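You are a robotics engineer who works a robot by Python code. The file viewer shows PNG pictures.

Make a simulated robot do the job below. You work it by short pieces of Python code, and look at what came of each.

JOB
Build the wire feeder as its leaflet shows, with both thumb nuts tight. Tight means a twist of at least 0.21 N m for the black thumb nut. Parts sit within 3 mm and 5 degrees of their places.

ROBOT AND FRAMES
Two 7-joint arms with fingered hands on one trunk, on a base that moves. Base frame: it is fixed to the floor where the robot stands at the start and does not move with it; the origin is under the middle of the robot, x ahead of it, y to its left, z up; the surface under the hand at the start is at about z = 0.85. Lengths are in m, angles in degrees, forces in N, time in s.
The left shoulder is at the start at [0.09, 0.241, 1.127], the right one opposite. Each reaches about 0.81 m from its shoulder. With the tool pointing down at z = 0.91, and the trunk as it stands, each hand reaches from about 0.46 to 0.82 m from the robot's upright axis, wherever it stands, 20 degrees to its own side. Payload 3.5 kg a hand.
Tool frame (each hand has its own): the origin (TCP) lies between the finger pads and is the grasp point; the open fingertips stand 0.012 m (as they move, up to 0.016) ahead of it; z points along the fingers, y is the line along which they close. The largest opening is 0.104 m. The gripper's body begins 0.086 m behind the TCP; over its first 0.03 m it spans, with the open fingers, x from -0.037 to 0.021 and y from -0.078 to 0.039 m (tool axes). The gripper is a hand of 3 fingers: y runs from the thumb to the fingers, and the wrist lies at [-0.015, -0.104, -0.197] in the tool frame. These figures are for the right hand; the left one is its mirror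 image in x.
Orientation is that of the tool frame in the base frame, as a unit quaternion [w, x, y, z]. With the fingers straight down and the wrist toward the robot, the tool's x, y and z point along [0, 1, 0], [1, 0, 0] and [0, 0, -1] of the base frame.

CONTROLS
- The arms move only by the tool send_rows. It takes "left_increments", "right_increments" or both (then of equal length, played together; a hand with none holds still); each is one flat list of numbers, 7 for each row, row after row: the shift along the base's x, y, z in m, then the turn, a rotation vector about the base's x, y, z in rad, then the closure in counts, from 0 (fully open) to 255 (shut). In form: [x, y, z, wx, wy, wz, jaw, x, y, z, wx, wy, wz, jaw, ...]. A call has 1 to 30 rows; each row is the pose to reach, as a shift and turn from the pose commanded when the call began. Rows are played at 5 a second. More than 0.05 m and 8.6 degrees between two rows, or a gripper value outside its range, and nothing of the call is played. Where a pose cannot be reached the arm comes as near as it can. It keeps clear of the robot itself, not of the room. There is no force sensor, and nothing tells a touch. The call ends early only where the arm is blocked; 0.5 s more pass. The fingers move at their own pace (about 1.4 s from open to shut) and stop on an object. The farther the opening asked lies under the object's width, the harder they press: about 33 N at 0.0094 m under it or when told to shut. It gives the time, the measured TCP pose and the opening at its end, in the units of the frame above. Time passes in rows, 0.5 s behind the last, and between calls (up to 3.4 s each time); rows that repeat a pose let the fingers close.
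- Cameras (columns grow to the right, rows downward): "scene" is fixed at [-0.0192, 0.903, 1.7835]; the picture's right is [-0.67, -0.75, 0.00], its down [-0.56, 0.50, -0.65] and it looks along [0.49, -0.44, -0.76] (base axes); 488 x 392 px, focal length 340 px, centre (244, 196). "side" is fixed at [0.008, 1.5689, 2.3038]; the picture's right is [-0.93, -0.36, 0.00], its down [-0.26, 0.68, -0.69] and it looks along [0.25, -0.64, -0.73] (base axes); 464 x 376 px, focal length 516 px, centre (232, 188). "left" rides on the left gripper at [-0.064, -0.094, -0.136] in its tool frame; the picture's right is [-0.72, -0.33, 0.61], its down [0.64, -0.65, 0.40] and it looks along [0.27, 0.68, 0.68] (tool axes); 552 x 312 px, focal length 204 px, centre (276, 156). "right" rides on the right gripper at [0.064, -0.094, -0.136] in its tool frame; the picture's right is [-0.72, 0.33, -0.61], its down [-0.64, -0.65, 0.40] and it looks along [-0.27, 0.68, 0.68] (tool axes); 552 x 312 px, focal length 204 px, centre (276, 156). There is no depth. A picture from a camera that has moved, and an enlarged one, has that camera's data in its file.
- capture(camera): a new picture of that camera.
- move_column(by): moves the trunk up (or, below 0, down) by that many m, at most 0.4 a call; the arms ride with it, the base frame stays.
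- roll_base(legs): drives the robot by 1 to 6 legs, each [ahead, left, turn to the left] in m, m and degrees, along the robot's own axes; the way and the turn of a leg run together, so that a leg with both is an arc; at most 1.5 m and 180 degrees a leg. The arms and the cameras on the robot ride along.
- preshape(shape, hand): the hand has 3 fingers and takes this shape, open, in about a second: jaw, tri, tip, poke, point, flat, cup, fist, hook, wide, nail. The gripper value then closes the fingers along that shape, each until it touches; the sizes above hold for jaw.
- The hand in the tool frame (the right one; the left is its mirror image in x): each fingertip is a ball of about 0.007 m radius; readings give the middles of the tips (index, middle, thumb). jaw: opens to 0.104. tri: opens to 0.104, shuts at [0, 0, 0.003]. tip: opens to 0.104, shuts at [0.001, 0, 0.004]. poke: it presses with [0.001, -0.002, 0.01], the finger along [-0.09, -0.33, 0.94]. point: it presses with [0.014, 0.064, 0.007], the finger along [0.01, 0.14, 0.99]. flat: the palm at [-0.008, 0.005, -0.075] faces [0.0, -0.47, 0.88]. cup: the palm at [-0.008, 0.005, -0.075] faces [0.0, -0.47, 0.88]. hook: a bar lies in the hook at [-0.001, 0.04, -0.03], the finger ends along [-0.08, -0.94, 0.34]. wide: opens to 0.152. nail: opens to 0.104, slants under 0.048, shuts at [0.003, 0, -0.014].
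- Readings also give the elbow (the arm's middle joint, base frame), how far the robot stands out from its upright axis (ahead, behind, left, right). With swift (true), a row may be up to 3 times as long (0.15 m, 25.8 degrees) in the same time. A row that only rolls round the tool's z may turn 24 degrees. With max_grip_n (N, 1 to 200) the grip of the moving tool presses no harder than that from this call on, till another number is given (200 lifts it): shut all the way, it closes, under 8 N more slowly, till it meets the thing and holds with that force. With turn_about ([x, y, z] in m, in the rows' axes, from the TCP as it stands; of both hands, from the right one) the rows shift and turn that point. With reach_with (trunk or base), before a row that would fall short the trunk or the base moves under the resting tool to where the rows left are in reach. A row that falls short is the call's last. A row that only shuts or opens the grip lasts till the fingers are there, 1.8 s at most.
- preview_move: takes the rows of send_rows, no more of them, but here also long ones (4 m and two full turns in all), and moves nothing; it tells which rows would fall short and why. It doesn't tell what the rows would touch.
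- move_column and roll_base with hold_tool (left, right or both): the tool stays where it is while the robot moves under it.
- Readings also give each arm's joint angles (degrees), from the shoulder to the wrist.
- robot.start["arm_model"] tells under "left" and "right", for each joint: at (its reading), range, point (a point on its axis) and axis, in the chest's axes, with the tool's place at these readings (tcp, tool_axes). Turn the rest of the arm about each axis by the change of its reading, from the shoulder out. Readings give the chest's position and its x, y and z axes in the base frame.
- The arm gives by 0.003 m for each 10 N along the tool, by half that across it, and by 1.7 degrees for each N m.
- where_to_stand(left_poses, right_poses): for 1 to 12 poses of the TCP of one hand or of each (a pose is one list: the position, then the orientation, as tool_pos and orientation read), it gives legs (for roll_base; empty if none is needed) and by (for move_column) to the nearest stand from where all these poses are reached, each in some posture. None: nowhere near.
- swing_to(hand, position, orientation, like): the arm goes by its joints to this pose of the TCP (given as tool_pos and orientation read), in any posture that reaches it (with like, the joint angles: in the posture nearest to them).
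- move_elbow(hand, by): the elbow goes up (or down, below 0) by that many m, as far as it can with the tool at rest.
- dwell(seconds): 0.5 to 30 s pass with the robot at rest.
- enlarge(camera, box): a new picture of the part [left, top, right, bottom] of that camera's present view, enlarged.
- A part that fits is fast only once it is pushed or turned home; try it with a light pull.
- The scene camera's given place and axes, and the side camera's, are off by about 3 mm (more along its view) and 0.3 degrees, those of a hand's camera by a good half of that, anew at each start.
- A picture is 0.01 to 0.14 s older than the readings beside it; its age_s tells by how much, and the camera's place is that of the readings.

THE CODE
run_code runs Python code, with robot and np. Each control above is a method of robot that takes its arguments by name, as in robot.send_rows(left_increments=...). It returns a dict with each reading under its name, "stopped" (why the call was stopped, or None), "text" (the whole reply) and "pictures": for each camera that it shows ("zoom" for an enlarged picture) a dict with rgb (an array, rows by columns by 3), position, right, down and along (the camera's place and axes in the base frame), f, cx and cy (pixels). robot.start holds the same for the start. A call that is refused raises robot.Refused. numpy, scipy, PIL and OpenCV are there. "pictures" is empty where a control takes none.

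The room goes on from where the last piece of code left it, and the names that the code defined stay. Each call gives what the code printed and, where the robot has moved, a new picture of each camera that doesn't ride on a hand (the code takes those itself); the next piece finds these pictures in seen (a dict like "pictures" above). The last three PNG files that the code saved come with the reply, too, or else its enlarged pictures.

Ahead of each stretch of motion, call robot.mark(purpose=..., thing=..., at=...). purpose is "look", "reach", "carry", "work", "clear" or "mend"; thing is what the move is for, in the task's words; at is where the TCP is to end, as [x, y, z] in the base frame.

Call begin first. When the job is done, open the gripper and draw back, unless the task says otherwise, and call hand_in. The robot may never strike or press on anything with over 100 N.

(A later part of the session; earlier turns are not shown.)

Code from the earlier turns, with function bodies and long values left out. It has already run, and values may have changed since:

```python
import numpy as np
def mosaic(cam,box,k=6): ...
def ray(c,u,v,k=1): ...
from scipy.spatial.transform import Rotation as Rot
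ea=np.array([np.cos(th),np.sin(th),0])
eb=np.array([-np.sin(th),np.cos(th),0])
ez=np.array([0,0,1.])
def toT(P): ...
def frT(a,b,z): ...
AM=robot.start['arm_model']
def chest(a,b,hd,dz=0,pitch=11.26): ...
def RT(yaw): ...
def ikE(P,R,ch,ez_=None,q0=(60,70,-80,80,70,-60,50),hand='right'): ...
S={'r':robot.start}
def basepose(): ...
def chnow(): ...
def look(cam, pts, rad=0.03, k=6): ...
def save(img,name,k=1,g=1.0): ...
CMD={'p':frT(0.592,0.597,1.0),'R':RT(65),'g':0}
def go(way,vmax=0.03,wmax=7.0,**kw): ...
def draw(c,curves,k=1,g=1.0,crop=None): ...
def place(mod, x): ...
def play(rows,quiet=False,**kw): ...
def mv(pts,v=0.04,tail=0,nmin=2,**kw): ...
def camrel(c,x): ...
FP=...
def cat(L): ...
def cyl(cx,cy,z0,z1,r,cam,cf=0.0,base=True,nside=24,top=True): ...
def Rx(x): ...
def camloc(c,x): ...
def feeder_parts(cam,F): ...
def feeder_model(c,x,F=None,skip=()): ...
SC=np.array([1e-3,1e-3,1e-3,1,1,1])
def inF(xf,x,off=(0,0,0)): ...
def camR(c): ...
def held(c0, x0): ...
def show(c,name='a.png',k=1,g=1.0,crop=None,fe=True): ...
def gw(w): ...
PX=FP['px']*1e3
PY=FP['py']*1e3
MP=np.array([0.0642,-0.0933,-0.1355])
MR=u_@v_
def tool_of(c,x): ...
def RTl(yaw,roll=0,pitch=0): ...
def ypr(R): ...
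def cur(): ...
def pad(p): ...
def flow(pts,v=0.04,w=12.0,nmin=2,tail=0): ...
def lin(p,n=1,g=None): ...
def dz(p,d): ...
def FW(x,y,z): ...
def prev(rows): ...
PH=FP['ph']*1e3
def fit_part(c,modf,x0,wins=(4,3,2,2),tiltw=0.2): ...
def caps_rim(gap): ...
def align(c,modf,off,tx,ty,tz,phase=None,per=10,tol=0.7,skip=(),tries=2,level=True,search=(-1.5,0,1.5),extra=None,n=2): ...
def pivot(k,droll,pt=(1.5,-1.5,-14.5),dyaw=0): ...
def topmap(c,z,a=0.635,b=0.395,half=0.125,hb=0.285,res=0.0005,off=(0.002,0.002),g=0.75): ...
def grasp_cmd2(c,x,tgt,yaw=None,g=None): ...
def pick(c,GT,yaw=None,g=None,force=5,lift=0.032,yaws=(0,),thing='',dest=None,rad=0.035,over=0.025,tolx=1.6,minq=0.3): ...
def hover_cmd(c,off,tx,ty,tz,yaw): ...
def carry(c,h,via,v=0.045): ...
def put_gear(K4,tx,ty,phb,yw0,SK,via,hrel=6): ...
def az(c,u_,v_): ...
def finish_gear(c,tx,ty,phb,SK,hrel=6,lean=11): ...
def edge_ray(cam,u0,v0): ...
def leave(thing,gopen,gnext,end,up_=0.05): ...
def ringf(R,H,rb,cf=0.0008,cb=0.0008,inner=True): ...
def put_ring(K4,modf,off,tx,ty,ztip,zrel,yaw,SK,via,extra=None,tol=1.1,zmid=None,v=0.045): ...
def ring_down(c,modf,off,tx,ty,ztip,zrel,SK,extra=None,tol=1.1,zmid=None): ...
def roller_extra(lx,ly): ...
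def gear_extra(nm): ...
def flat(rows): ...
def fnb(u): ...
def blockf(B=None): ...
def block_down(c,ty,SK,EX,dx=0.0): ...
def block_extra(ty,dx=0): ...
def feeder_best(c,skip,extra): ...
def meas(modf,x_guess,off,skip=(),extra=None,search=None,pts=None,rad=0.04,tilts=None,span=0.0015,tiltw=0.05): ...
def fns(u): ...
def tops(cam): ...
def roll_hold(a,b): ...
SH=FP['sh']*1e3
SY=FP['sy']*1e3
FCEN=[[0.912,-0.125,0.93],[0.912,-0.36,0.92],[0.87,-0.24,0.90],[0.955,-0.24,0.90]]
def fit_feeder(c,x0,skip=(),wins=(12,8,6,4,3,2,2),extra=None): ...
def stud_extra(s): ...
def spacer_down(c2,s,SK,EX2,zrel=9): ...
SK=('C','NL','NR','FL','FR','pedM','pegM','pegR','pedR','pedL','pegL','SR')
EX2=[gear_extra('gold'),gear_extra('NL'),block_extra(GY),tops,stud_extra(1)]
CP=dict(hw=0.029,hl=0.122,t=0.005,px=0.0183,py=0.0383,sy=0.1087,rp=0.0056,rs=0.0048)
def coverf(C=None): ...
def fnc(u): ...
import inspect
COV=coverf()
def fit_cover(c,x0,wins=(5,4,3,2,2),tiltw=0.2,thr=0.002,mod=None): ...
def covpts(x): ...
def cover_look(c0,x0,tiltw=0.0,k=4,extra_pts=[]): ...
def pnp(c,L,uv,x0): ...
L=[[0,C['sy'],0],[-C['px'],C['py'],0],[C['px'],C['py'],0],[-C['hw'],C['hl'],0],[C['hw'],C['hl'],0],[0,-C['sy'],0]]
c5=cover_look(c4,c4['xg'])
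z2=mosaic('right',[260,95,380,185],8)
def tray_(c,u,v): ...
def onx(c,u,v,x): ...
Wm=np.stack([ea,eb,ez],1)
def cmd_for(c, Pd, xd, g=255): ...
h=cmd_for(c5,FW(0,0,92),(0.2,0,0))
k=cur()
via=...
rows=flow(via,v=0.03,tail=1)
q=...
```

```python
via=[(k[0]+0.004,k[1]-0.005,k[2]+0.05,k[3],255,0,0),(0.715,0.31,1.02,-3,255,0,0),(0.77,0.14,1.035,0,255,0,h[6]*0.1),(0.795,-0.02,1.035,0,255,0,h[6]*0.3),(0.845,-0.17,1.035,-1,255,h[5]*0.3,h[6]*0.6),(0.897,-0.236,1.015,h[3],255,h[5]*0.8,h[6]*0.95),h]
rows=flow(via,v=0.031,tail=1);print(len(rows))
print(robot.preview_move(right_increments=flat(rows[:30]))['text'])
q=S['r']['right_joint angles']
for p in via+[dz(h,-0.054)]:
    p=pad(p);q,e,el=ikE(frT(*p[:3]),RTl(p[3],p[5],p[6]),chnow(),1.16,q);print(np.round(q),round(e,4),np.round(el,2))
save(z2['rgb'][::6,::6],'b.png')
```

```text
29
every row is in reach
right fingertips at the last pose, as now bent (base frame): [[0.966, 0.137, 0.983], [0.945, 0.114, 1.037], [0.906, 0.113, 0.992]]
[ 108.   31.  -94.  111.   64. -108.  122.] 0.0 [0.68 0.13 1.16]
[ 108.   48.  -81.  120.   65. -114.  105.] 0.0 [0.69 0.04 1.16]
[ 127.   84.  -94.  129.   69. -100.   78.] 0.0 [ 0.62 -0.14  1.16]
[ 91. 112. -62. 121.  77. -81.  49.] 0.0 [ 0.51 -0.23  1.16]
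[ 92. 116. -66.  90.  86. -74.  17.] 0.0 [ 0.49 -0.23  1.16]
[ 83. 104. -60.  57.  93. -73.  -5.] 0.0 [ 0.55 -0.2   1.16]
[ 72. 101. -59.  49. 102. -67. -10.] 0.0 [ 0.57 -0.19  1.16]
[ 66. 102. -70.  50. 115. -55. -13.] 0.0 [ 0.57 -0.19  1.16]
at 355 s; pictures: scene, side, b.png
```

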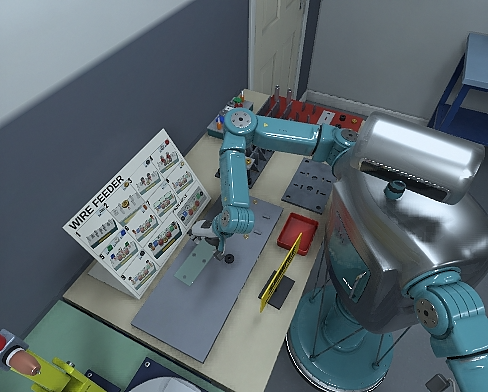

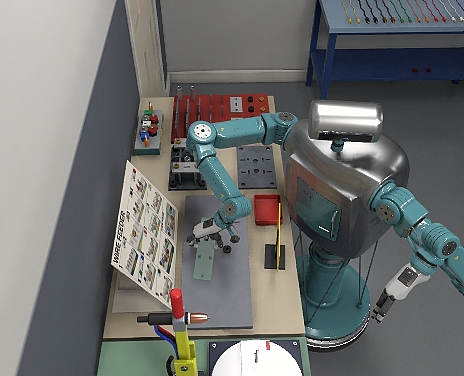

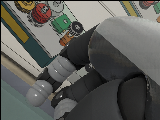

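```python
h=cmd_for(c5,FW(0,0,108),(0.2,0,0))
via[-2]=(0.895,-0.234,1.022,h[3],255,h[5]*0.8,h[6]*0.95);via[-1]=h
rows=flow(via,v=0.03,tail=1);print(len(rows))
r=play(prev(rows[:30]));print(r['right_fingertips'])
c6=cover_look(c5,c5['xg'],extra_pts=FCEN);show(c6,g=0.7,fe=False)
```

```text
29
t 361.3 tcp [ 0.9133 -0.2399  0.995 ] err [ 0.1  2.6 -2.8] rot [-0.24  0.17 -0.51] w 0.0559 elb [ 0.58 -0.18  1.12] q [132, 97, -91, 48, 76, -80, -10]
[[-0.0003, 0.0326, -0.008], [-0.0094, -0.0017, -0.0582], [0.0005, -0.033, -0.0087]]
cover [ 0.9089 -0.2403  1.001   0.7941  1.0524 -2.6221] (0.15, 0.68) tool [ 0.3 -3.4 -6.1] moved in hand [-0.39 -0.01  0.22  1.1   1.29 -2.9 ]
at 361 s; pictures: scene, side, a.png
```

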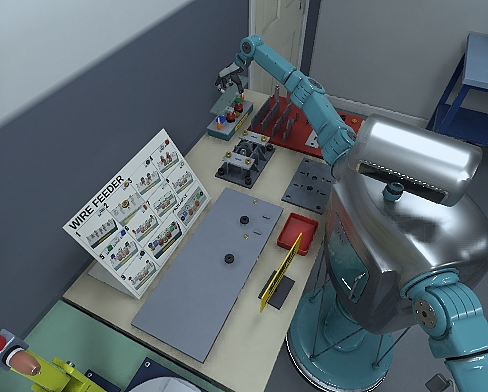

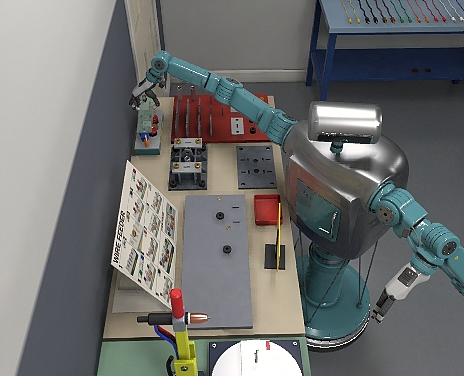

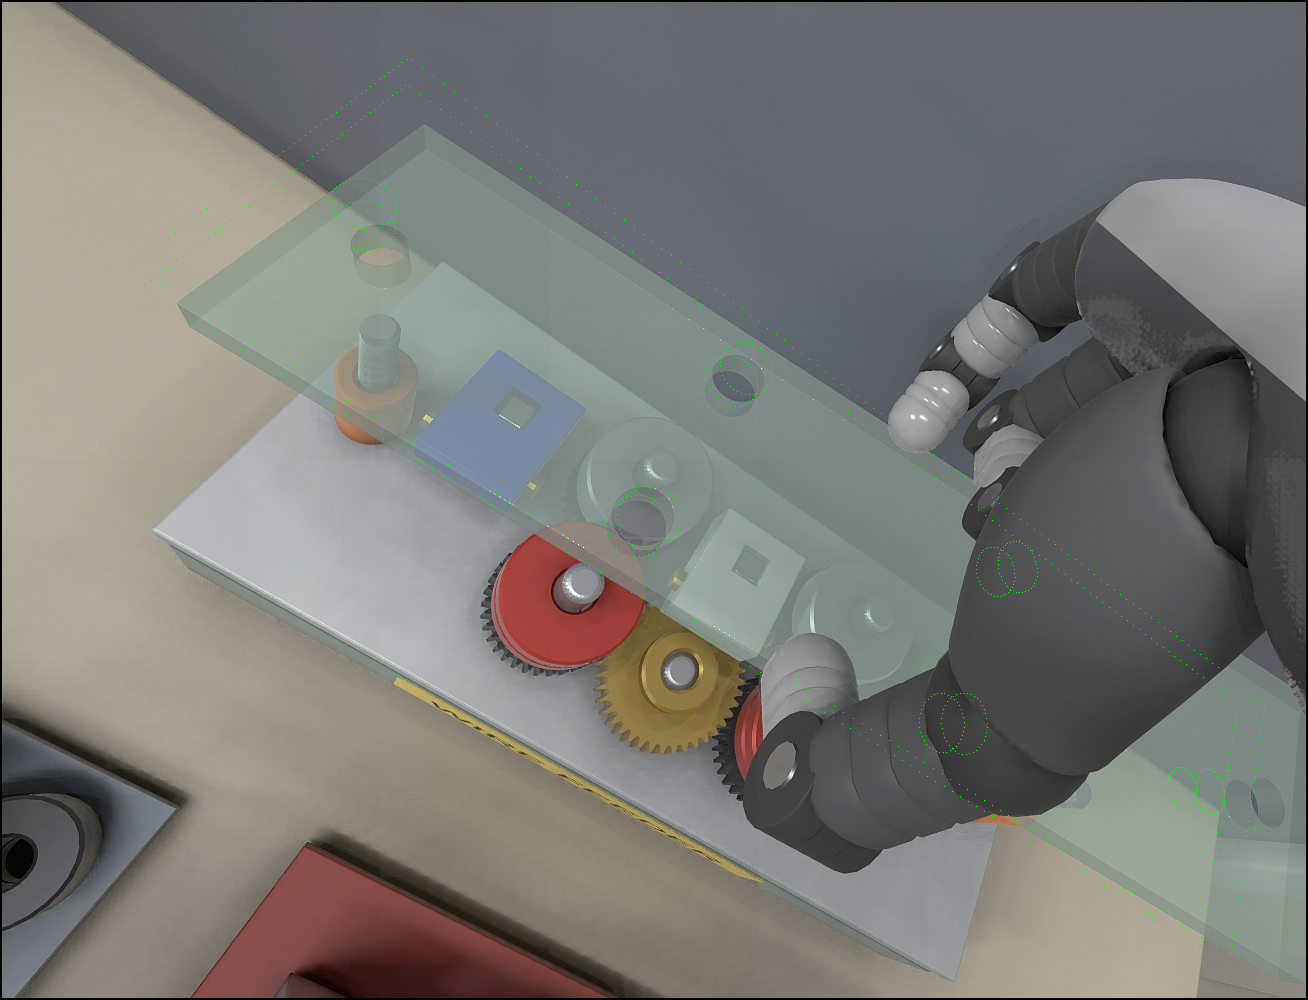

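```python
uv=[[380,245],[643,516],[739,376],[178,303],[424,125],[1268,803]]
x,e=pnp(c6,L,uv,c6['xg']);print(x,e)
x,ql=fit_cover(c6,x,wins=(6,4,3,2,2),tiltw=0);print(x,ql,tool_of(c6,x));c6['xg']=x
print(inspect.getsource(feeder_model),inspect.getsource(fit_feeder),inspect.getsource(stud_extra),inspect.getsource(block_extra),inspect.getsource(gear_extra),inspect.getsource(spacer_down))
print(SK, 'EX2' in globals(), 'tops' in globals())
show(c6,g=0.7,fe=False)
```

```text
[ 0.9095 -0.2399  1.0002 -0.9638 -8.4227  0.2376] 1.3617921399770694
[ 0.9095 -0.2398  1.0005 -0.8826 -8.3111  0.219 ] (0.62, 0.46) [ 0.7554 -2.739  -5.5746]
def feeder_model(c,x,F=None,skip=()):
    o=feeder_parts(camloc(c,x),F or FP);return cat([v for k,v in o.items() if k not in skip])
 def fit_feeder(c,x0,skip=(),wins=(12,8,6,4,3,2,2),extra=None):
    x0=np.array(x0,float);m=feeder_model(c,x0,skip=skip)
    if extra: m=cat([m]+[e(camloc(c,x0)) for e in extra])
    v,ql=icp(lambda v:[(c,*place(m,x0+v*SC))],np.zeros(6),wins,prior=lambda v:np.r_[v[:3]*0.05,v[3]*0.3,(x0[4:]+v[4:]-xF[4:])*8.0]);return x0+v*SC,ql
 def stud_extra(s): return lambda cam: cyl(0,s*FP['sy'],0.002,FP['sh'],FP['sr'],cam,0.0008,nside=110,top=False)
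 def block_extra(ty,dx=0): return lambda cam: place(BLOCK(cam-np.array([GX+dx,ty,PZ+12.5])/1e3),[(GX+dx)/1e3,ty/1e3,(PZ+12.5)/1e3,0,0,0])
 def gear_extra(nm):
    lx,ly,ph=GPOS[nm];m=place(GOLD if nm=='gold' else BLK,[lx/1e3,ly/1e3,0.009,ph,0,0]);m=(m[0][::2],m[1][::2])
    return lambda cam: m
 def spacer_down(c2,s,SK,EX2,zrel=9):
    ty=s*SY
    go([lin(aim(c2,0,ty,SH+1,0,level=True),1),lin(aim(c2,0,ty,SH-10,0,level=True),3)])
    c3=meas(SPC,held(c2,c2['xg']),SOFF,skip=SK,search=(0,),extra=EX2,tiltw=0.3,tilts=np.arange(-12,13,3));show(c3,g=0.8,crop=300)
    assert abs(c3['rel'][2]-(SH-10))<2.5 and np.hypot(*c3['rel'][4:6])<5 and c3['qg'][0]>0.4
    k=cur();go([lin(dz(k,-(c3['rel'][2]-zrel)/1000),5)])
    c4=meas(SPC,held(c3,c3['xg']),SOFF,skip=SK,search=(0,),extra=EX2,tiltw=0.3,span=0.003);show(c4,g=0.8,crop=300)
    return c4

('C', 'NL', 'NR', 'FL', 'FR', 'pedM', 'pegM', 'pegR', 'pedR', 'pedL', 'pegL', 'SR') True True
at 361 s; pictures: a.png
```

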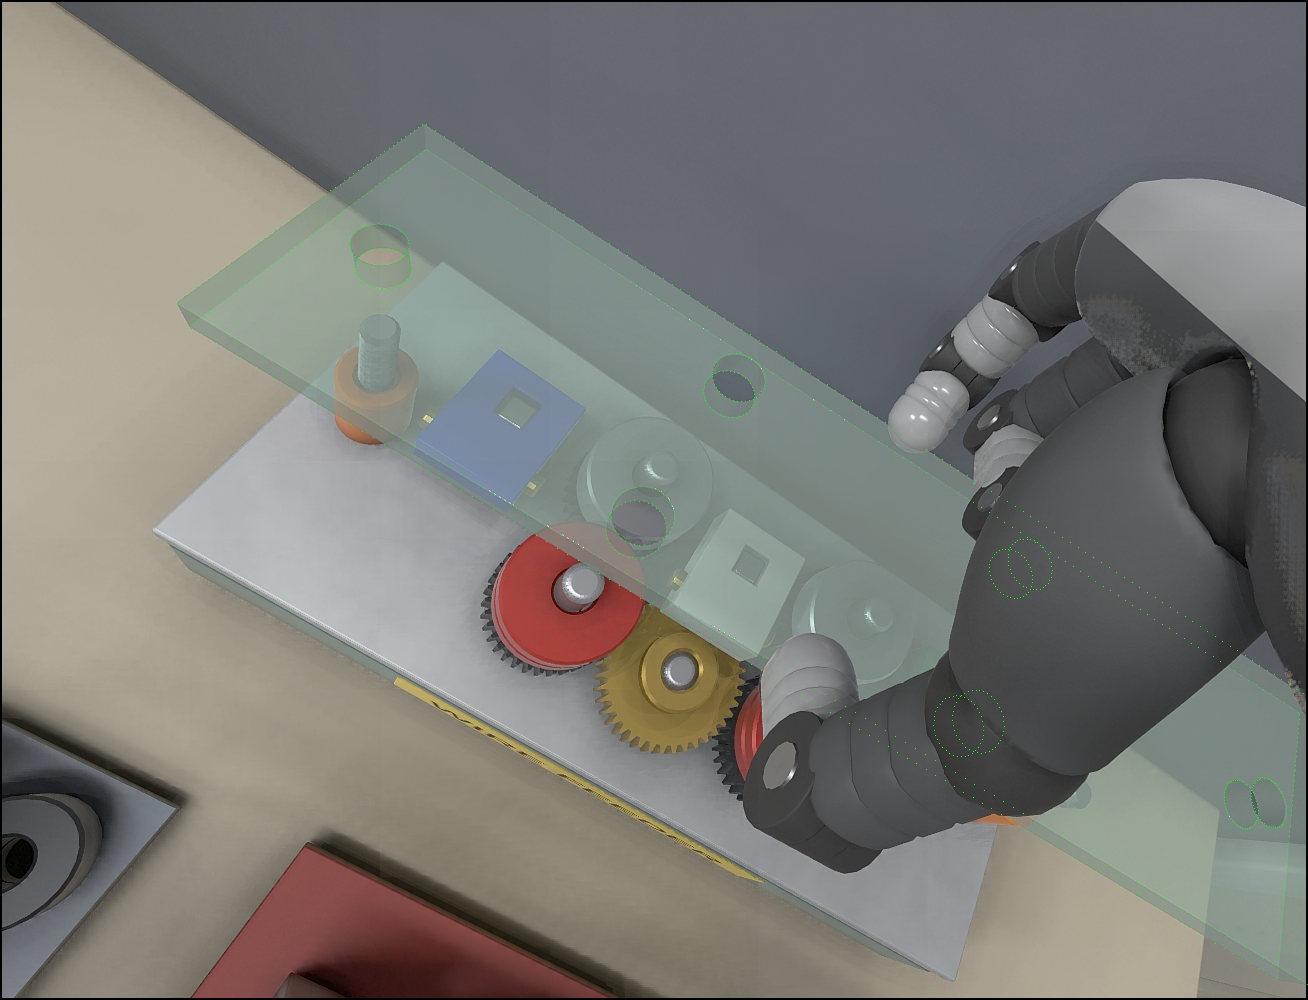

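```python
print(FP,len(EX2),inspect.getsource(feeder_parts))
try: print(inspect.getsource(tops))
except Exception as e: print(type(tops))
SKc=('C','NL','NR','FL','FR','pedM','pegM','pegR','pedR','pedL','pegL','SR','SL')
def studtop(s): return lambda cam: cyl(0,s*FP['sy'],0.034,FP['sh'],FP['sr'],cam,0.0008,nside=40)
def posttop(sx,sy): return lambda cam: cyl(sx*PX/1e3,sy*PY/1e3,0.030,PH/1e3,0.005,cam,0.001,nside=20)
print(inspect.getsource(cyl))
EXc=[studtop(1),studtop(-1),posttop(-1,1),gear_extra('gold'),block_extra(0)]
xf,qf=feeder_best(c6,SKc,EXc);print(xf,qf);c6.update(xf=xf,skip=SKc)
def holes(c):
    o={}
    for nm,s in (('L',1),('R',-1)): o[nm]=inF(c['xf'],c['xg'],(0,s*CP['sy'],-CP['t']))[:3]-np.array([0,s*SY,SH])
    c['rel']=inF(c['xf'],c['xg']);c['holes']=o
    print('cover',np.round(c['rel'],2),'| hole bottom vs stud top L',np.round(o['L'],2),'R',np.round(o['R'],2))
holes(c6)
def showc(c,name='a.png',g=0.7,ex=None):
    cam=camloc(c,c['xf']);m=cat([feeder_model(c,c['xf'],skip=c['skip'])]+[e(cam) for e in (ex or EXc)])
    im=draw(c,[place(COV,c['xg'])[0],place(m,c['xf'])[0]],1,g);save(im,name);return im
showc(c6)
```

```text
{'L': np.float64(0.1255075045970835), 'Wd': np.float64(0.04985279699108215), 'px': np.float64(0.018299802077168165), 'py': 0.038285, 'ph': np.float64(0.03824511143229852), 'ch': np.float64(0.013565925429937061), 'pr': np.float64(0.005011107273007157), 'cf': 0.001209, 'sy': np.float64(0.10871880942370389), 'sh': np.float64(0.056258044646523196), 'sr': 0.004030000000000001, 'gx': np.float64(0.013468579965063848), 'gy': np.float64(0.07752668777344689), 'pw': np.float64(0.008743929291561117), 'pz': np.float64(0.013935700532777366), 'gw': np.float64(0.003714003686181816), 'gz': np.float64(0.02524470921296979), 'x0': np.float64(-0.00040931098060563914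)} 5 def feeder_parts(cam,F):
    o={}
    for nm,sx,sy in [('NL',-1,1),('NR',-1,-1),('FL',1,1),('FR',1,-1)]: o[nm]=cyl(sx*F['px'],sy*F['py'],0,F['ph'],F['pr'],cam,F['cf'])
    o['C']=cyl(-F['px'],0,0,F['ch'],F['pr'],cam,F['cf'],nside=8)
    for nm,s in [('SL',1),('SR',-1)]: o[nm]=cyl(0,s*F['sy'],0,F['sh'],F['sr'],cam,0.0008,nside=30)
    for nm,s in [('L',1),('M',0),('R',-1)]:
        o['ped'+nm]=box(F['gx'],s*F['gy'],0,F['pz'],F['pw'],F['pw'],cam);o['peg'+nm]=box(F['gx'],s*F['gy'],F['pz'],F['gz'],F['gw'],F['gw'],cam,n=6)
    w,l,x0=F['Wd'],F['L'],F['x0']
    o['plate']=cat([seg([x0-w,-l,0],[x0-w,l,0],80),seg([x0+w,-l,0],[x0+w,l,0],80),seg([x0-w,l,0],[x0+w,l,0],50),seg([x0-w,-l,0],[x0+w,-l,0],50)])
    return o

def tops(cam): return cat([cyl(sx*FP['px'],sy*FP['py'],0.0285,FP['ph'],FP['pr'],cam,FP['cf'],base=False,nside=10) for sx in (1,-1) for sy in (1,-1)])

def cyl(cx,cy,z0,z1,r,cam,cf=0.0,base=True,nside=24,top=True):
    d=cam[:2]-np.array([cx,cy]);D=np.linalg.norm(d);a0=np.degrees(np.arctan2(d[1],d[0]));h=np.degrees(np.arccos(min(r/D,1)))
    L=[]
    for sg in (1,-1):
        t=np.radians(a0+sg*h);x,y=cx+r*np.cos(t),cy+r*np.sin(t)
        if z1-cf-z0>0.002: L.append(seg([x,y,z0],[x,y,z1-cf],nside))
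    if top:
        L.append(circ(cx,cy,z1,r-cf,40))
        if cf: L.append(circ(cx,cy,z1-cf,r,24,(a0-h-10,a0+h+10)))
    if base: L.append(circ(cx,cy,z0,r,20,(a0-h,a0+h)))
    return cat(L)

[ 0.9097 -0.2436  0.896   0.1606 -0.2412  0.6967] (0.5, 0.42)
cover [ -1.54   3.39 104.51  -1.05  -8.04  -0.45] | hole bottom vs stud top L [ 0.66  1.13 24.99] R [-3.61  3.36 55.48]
at 361 s; pictures: a.png
```

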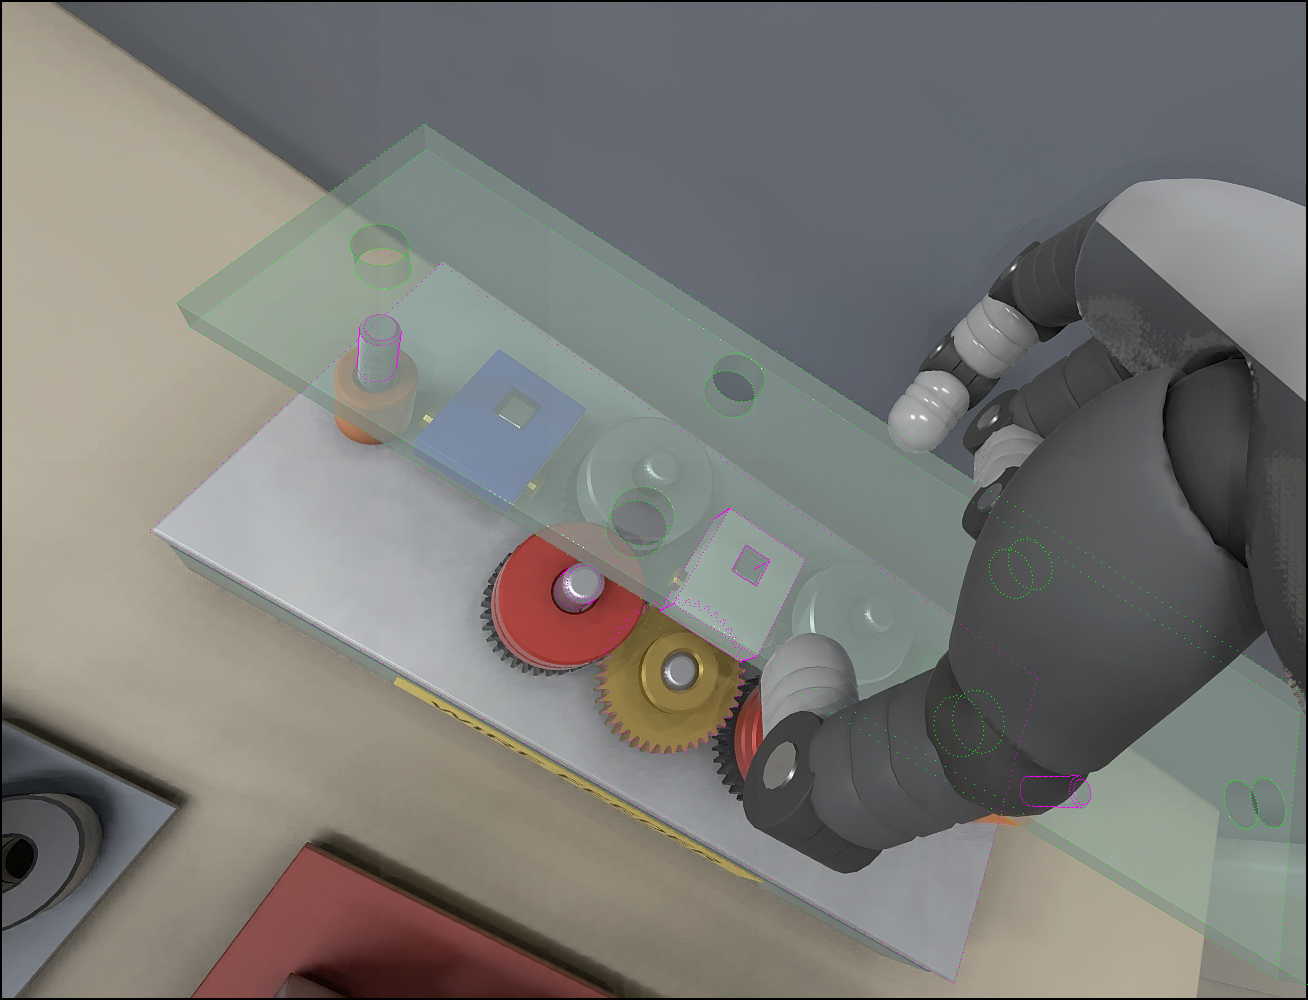

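```python
def aimc(c,Pf,xd=(0,0,0),pre=0.0):
    Rf=Rx(c['xf']);P0=np.asarray(c['xg'][:3]);P1=c['xf'][:3]+Rf@np.array(Pf)/1000
    D=Rf@Rx(np.r_[0,0,0,xd])@Rx(c['xg']).T
    tc=toT(c['position'])-camR(c)@MR.T@MP
    p=toT(CMD['p'])+(P1-D@(P0-tc))-tc
    Rt=D@Wm.T@CMD['R']
    if pre:
        pt=np.array([0,0,-0.007]);R2=Rt@Rot.from_euler('y',pre,degrees=True).as_matrix();p=p+Rt@pt-R2@pt;Rt=R2
    y=ypr(Wm@Rt);return np.r_[p,y[0],CMD['g'],y[1],y[2]]
def fit_cover2(c,xg):
    # search the turn about the pinch axis first
    ax=camR(c)@MR.T@np.array([0,1.,0]);best=None
    for d in (0,-1.2,-2.4,-3.6,-5,-6.5,-8,1.2,2.4,3.6,5):
        R=Rot.from_rotvec(ax*np.radians(d)).as_matrix()@Rx(xg)
        x0=np.r_[xg[:3],np.degrees(np.arctan2(R[1,0],R[0,0])),np.degrees(-R[1,2]),np.degrees(R[0,2])]
        x,ql=fit_cover(c,x0,wins=(7,5,3,2,2),tiltw=0)
        if best is None or ql[0]>best[1][0]: best=(x,ql,d)
        if ql[0]>0.56: break
    return best
def measc(c0,k=4):
    g=held(c0,c0['xg']);b=robot.capture(camera='right')['pictures']['right'];xg=g(b)
    c=look('right',covpts(xg)+FCEN,0.02,k=k);xg=g(c)
    x,ql,d=fit_cover2(c,xg);xf,qf=feeder_best(c,SKc,EXc)
    c.update(xg=x,modf=COV,qg=ql,xf=xf,skip=SKc,qf=qf)
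    print('fit',ql,qf,'feeder',np.round(xf,4),'tool',np.round(tool_of(c,x),1),'moved in hand',np.round((x-xg)/SC,2));holes(c);return c
t=aimc(c6,(0,0,75),pre=2.0);print(t,cur())
rows=flow([t],v=0.012);print(len(rows));r=play(prev(rows));print(r['right_fingertips'])
c7=measc(c6);showc(c7)
```

```text
[  0.9143  -0.2449   0.9683   1.5047 255.      14.9278   7.3037] [  0.9132  -0.2425   0.9978  -0.4909 255.       4.7835   6.8201]
5
t 362.6 tcp [ 0.9124 -0.2425  0.9674] err [-1.9  2.4 -0.9] rot [-0.12 -0.04 -0.45] w 0.0559 elb [ 0.59 -0.17  1.13] q [131, 93, -98, 31, 94, -77, -20]
[[-0.0003, 0.0326, -0.008], [-0.0094, -0.0017, -0.0582], [0.0005, -0.033, -0.0087]]
fit (0.62, 0.49) (0.53, 0.47) feeder [ 0.9111 -0.2437  0.8957  0.15   -0.2159 -0.2697] tool [ 0.8 -2.7 -5.4] moved in hand [ 0.    0.05 -0.17 -0.07 -1.19 -0.09]
cover [-0.67  0.01 76.44 -0.36  0.94  0.61] | hole bottom vs stud top L [-0.05  0.11 13.85] R [-1.45  0.18 10.31]
at 363 s; pictures: scene, side, a.png
```

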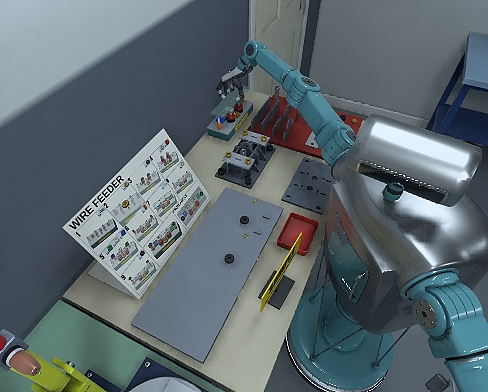

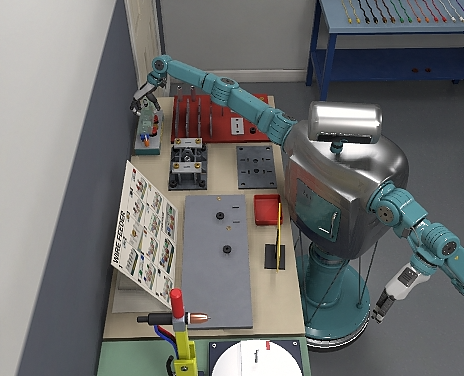

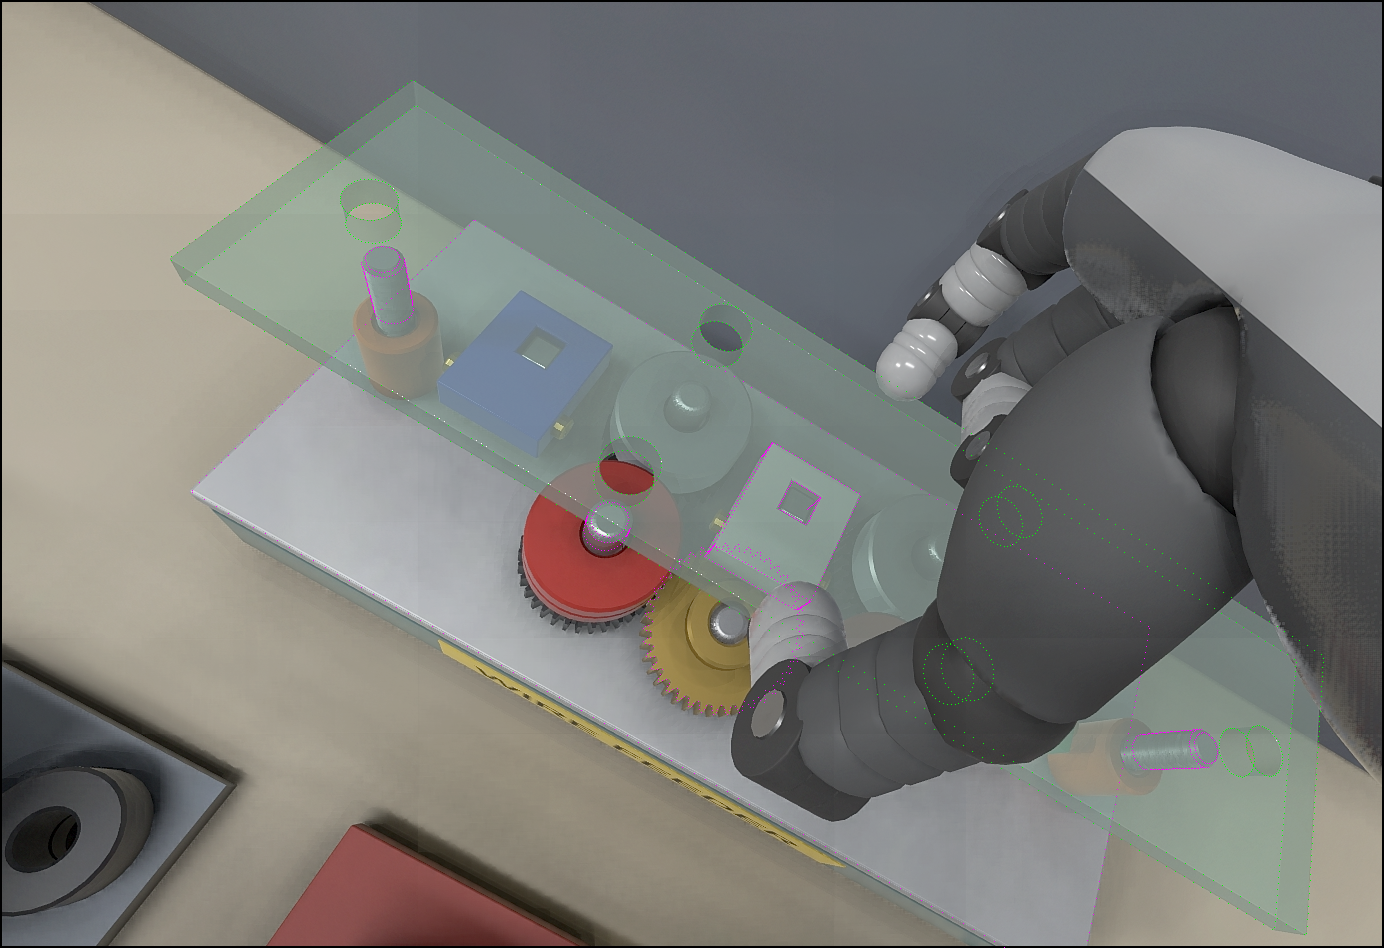

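```python
t=aimc(c7,(0,0,56.3+8.1+2.5),pre=1.0);print(t,cur())
r=go([lin(t,2)])
c8=measc(c7);showc(c8)
```

```text
[  0.9151  -0.2449   0.9588   1.7495 255.      14.9692   6.7202] [  0.9143  -0.2449   0.9683   1.5047 255.      14.9278   7.3037]
t 363.4 tcp [ 0.9134 -0.2435  0.9566] err [-1.6  1.4 -2.2] rot [ 0.01  0.03 -0.19] w 0.0559 elb [ 0.59 -0.17  1.13] q [130, 94, -101, 32, 98, -75, -21]
fit (0.62, 0.48) (0.51, 0.47) feeder [ 0.9126 -0.243   0.8953  0.1911 -0.227  -0.3058] tool [ 0.7 -2.7 -5.4] moved in hand [ 0.    0.01 -0.08  0.   -0.77 -0.02]
cover [-0.    0.63 65.95  0.14  0.29  0.12] | hole bottom vs stud top L [-0.29  0.65  2.15] R [0.25 0.7  1.04]
at 363 s; pictures: scene, side, a.png
```

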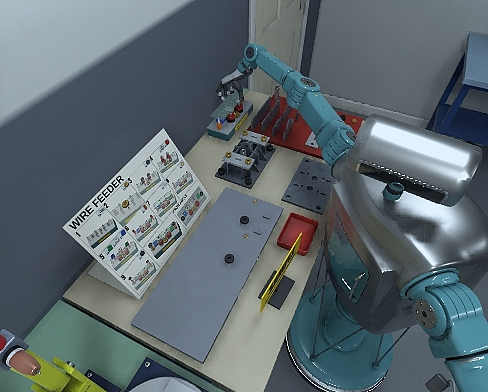

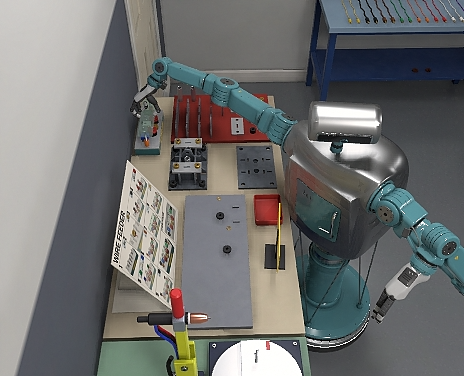

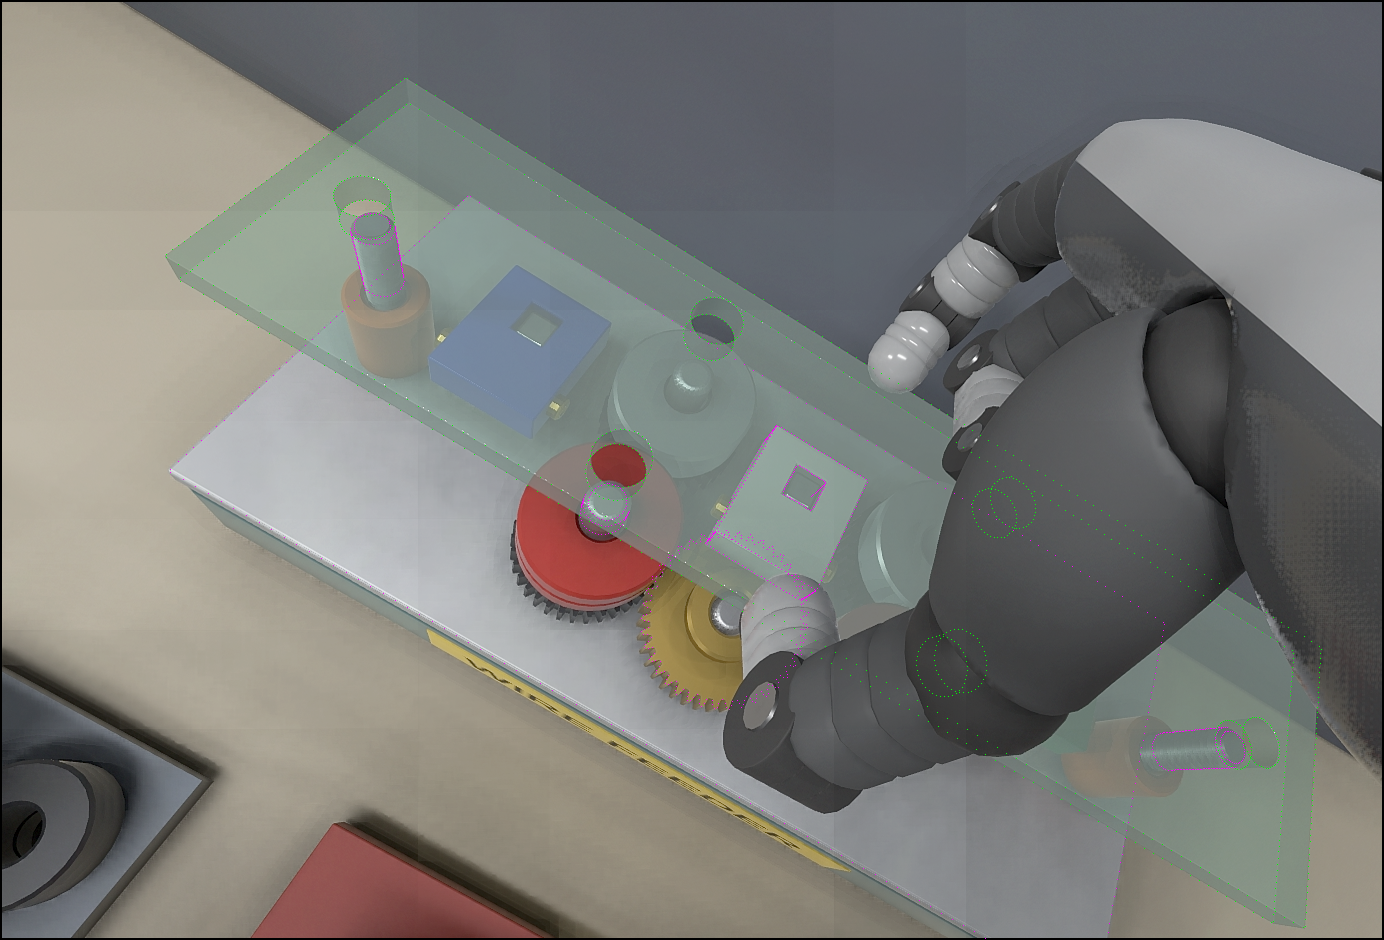

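```python
t1=aimc(c8,(0,0,63),pre=0.3);t=aimc(c8,(0,0,50),pre=0.8)
r=go([lin(t1,1),lin(t,3)])
c9=measc(c8);showc(c9)
```

```text
t 364.6 tcp [ 0.915  -0.2433  0.9398] err [-0.1  2.3 -3.1] rot [ 0.11  0.32 -0.35] w 0.0559 elb [ 0.59 -0.17  1.12] q [128, 94, -106, 30, 105, -72, -23]
fit (0.58, 0.43) (0.5, 0.49) feeder [ 0.9118 -0.2432  0.8948  0.2317 -0.2492 -0.288 ] tool [ 0.7 -2.7 -5.3] moved in hand [ 0.01 -0.05 -0.08  0.   -0.64  0.02]
cover [ 0.28 -0.66 49.84 -0.16  0.25  0.15] | hole bottom vs stud top L [  0.57  -0.64 -14.04] R [ -0.06  -0.6  -14.99]
at 365 s; pictures: scene, side, a.png
```

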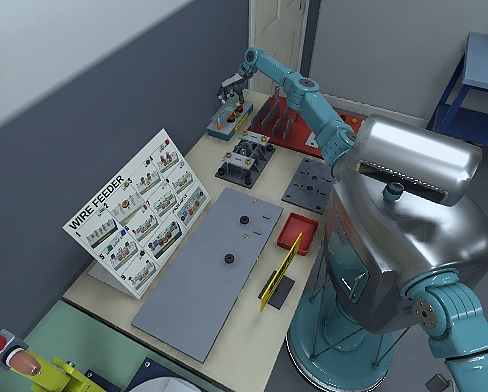

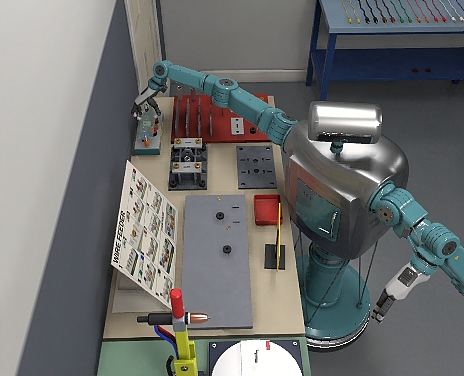

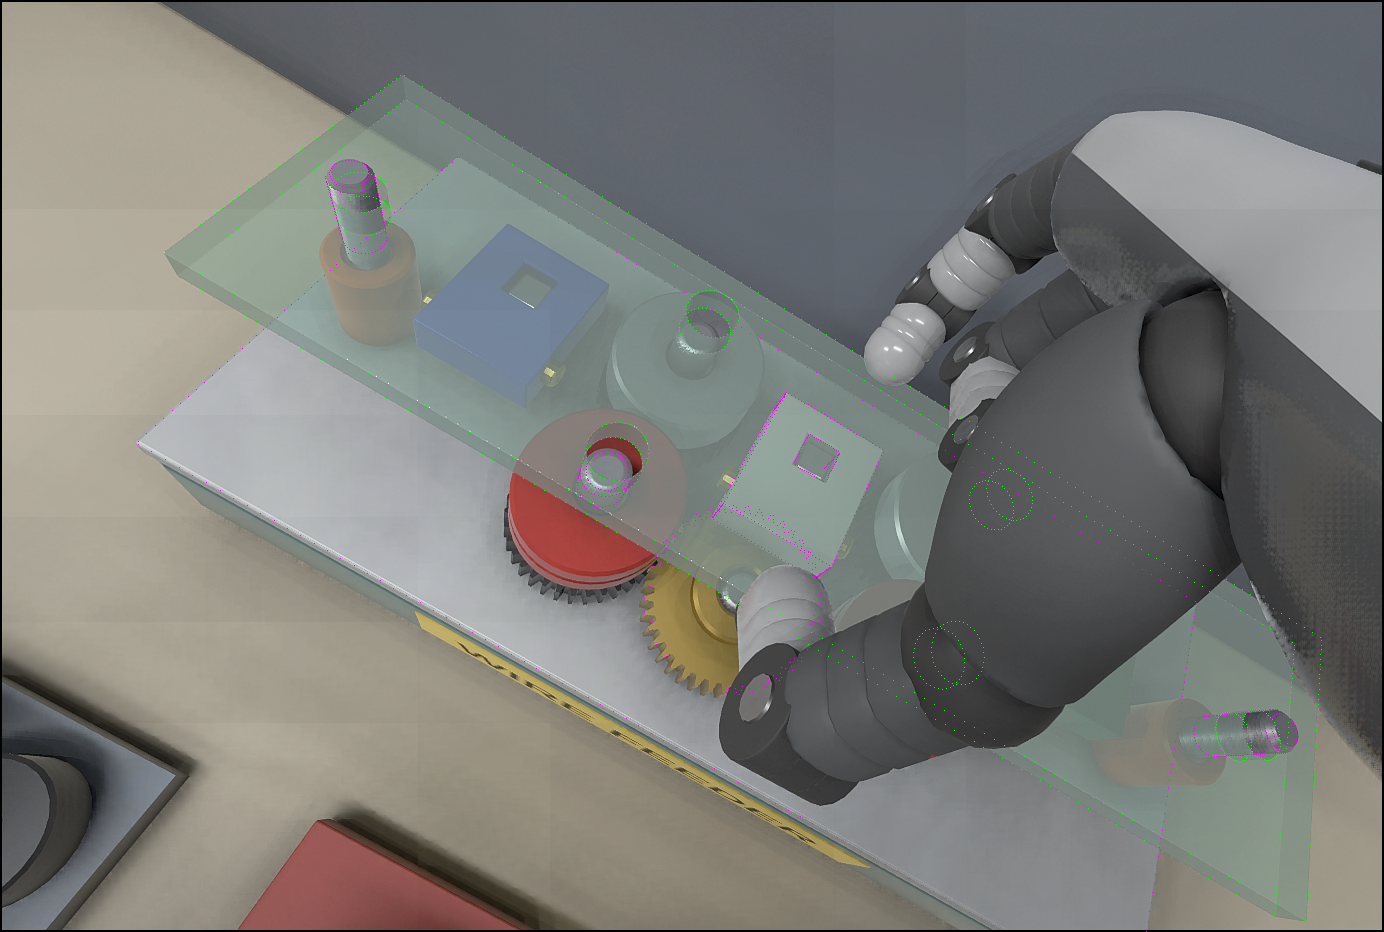

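```python
t1=aimc(c9,(0,-0.2,46.5),pre=0.2);t=aimc(c9,(0,-0.2,37.3),pre=0.5)
r=go([lin(t1,1),lin(t,3)])
c10=measc(c9);showc(c10)
```

```text
t 365.6 tcp [ 0.9132 -0.2433  0.9276] err [-1.8  1.8 -2.8] rot [ 0.09 -0.08 -0.54] w 0.0556 elb [ 0.59 -0.18  1.12] q [127, 95, -108, 32, 108, -70, -23]
fit (0.59, 0.42) (0.53, 0.5) feeder [ 0.9109 -0.2428  0.8954  0.1343 -0.2297 -0.2461] tool [ 0.7 -2.7 -5.5] moved in hand [-0.01  0.02  0.19  0.18 -0.41 -0.29]
cover [-0.71 -0.42 37.94 -0.04 -0.02 -0.63] | hole bottom vs stud top L [ -0.54  -0.44 -26.45] R [ -0.69  -0.4  -26.39]
at 366 s; pictures: scene, side, a.png
```

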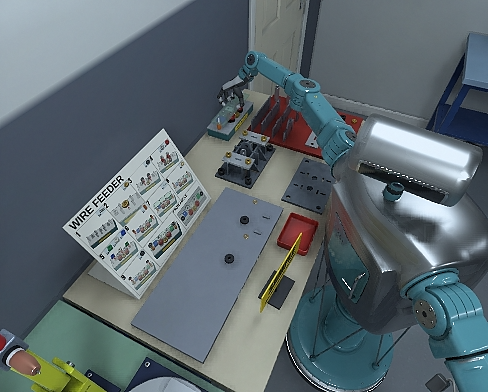

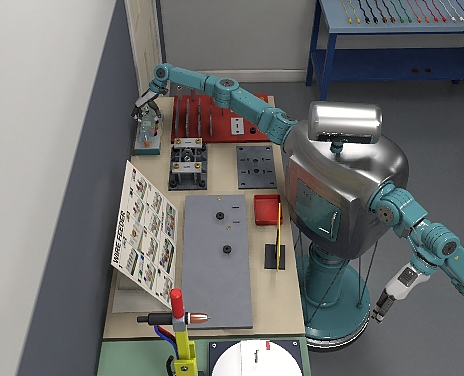

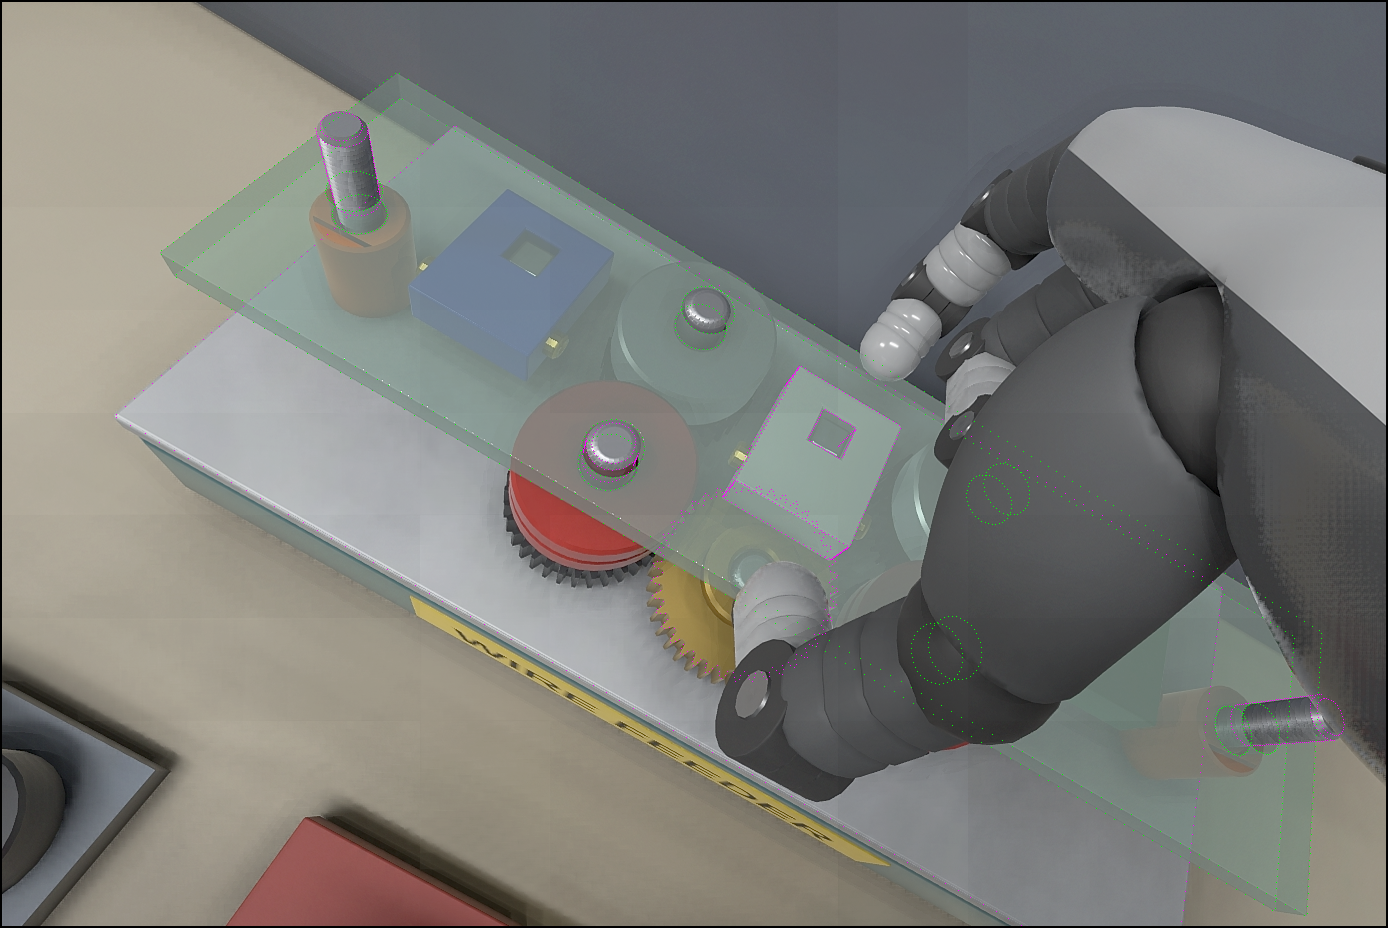

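```python
for yw in (10,0,-10,-20,-30,-40):
    for z in (0.86,0.90):
        q,e,el=ikE(frT(0.586,0.284,z),RT(yw),chnow(),1.16,[110,26,-108,109,65,-98,130]);print(yw,z,np.round(q),round(e,4),np.round(el,2))
ch2=chest(0.166,-0.03,39.6)
for nm,p in dict(W1=(0.620,0.140),N1=(0.617,0.229),W2=(0.586,0.284),N2=(0.596,0.381)).items():
    for yw in (0,20,40):
        q,e,el=ikE(frT(*p,0.86),RT(yw),ch2,1.16,[110,26,-108,109,65,-98,130]);print(nm,yw,np.round(q),round(e,4),np.round(el,2))
z=mosaic('scene',[200,195,300,290],6);save(z['rgb'],'b.png',1)
```

```text
10 0.86 [ 112.   36. -119.  143.   53.  -98.  139.] 0.0082 [0.69 0.1  1.16]
10 0.9 [ 111.   39. -107.  143.   62. -104.  133.] 0.014 [0.69 0.08 1.16]
0 0.86 [ 111.   34. -118.  142.   58. -102.  150.] 0.0 [0.69 0.11 1.16]
0 0.9 [ 111.   37. -107.  143.   65. -108.  144.] 0.0038 [0.69 0.1  1.16]
-10 0.86 [ 111.   31. -117.  139.   65. -104.  159.] 0.0 [0.68 0.13 1.16]
-10 0.9 [ 111.   34. -106.  141.   71. -111.  154.] 0.0 [0.69 0.11 1.16]
-20 0.86 [ 111.   29. -116.  135.   72. -105.  166.] 0.0 [0.68 0.14 1.16]
-20 0.9 [ 110.   32. -106.  137.   77. -112.  163.] 0.0 [0.68 0.12 1.16]
-30 0.86 [ 102.   30. -106.  131.   75. -114.  171.] 0.0009 [0.68 0.13 1.12]
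-30 0.9 [ 110.   30. -105.  133.   83. -114.  171.] 0.0 [0.68 0.13 1.16]
-40 0.86 [ 101.   31. -103.  125.   79. -114.  171.] 0.0172 [0.69 0.13 1.12]
-40 0.9 [ 109.   31. -103.  127.   87. -114.  171.] 0.0165 [0.68 0.13 1.16]
W1 0 [ 110.   29. -115.  125.   60.  -96.  139.] 0.0 [ 0.68 -0.08  1.16]
W1 20 [ 111.   36. -116.  131.   49.  -87.  121.] 0.0 [ 0.69 -0.12  1.16]
W1 40 [ 112.   44. -119.  134.   42.  -73.  102.] 0.0 [ 0.69 -0.16  1.16]
N1 0 [ 110.   15. -113.  105.   64.  -93.  133.] 0.0 [ 0.65 -0.01  1.16]
N1 20 [ 110.   21. -113.  113.   55.  -84.  118.] 0.0 [ 0.67 -0.04  1.16]
N1 40 [ 110.   28. -114.  117.   49.  -71.  101.] 0.0 [ 0.68 -0.07  1.16]
W2 0 [ 109.    3. -113.   93.   69.  -92.  132.] 0.0 [0.61 0.04 1.16]
W2 20 [ 109.    9. -112.  102.   59.  -84.  118.] 0.0 [0.64 0.02 1.16]
W2 40 [ 109.   16. -113.  107.   53.  -72.  102.] 0.0 [ 0.65 -0.02  1.16]
N2 0 [ 110.  -17. -123.   56.   82.  -80.  116.] 0.0 [0.53 0.11 1.16]
N2 20 [ 110.   -8. -117.   70.   69.  -73.  106.] 0.0 [0.57 0.08 1.16]
N2 40 [ 109.    0. -115.   79.   63.  -62.   92.] 0.0 [0.6  0.05 1.16]
at 366 s; pictures: b.png
```

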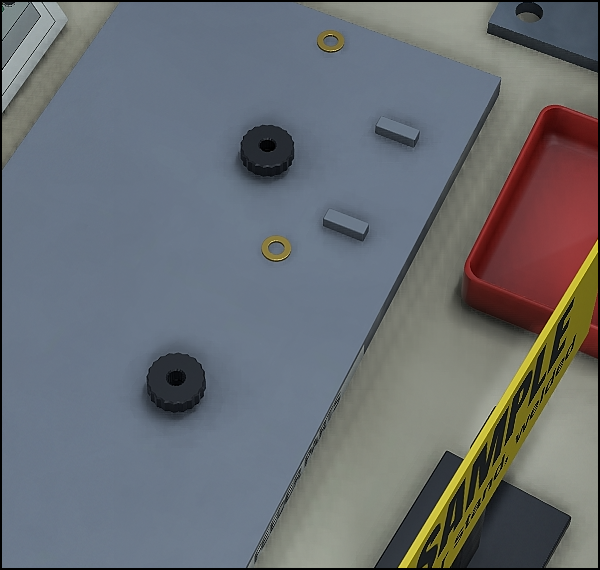

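```python
k=cur();end=(0.872,-0.20,1.012,5)
robot.mark(purpose='clear',thing='clear cover',at=frT(*end[:3]).tolist())
go([lin(dz(k,0.001),1,gw(0.066)),lin(dz(k,0.005),1,gw(0.066))],quiet=True)
mv([(k[0]-0.001,k[1],k[2]+0.035,k[3],gw(0.066),k[5]*0.8,k[6]*0.6),(0.90,-0.228,0.995,3,gw(0.05),k[5]*0.3,k[6]*0.2),(*end,gw(0.028))],v=0.03)
c=look('right',covpts(np.r_[FW(0,0,38),0,0,0])+FCEN,0.02,k=4)
xf,qf=feeder_best(c,SKc,EXc);x,ql=fit_cover(c,np.r_[xf[:3]+Rx(xf)@[0,0,0.038],xf[3:]],wins=(3,2,2),tiltw=0)
c.update(xf=xf,xg=x,skip=SKc);print(xf,qf,ql);holes(c);showc(c)
```

```text
t 368.3 tcp [ 0.871  -0.1957  1.0086] err [-1.   4.3 -3.4] rot [ 0.14 -0.18 -0.58] w 0.0314 elb [ 0.51 -0.22  1.09] q [126, 113, -85, 83, 75, -79, 2]
[ 0.9114 -0.2441  0.8954  0.1379 -0.1668 -0.1778] (0.45, 0.28) (0.53, 0.4)
cover [-0.47 -0.18 37.4  -0.11 -0.07 -0.04] | hole bottom vs stud top L [ -0.25  -0.21 -27.09] R [ -0.67  -0.17 -26.82]
at 368 s; pictures: scene, side, a.png
```

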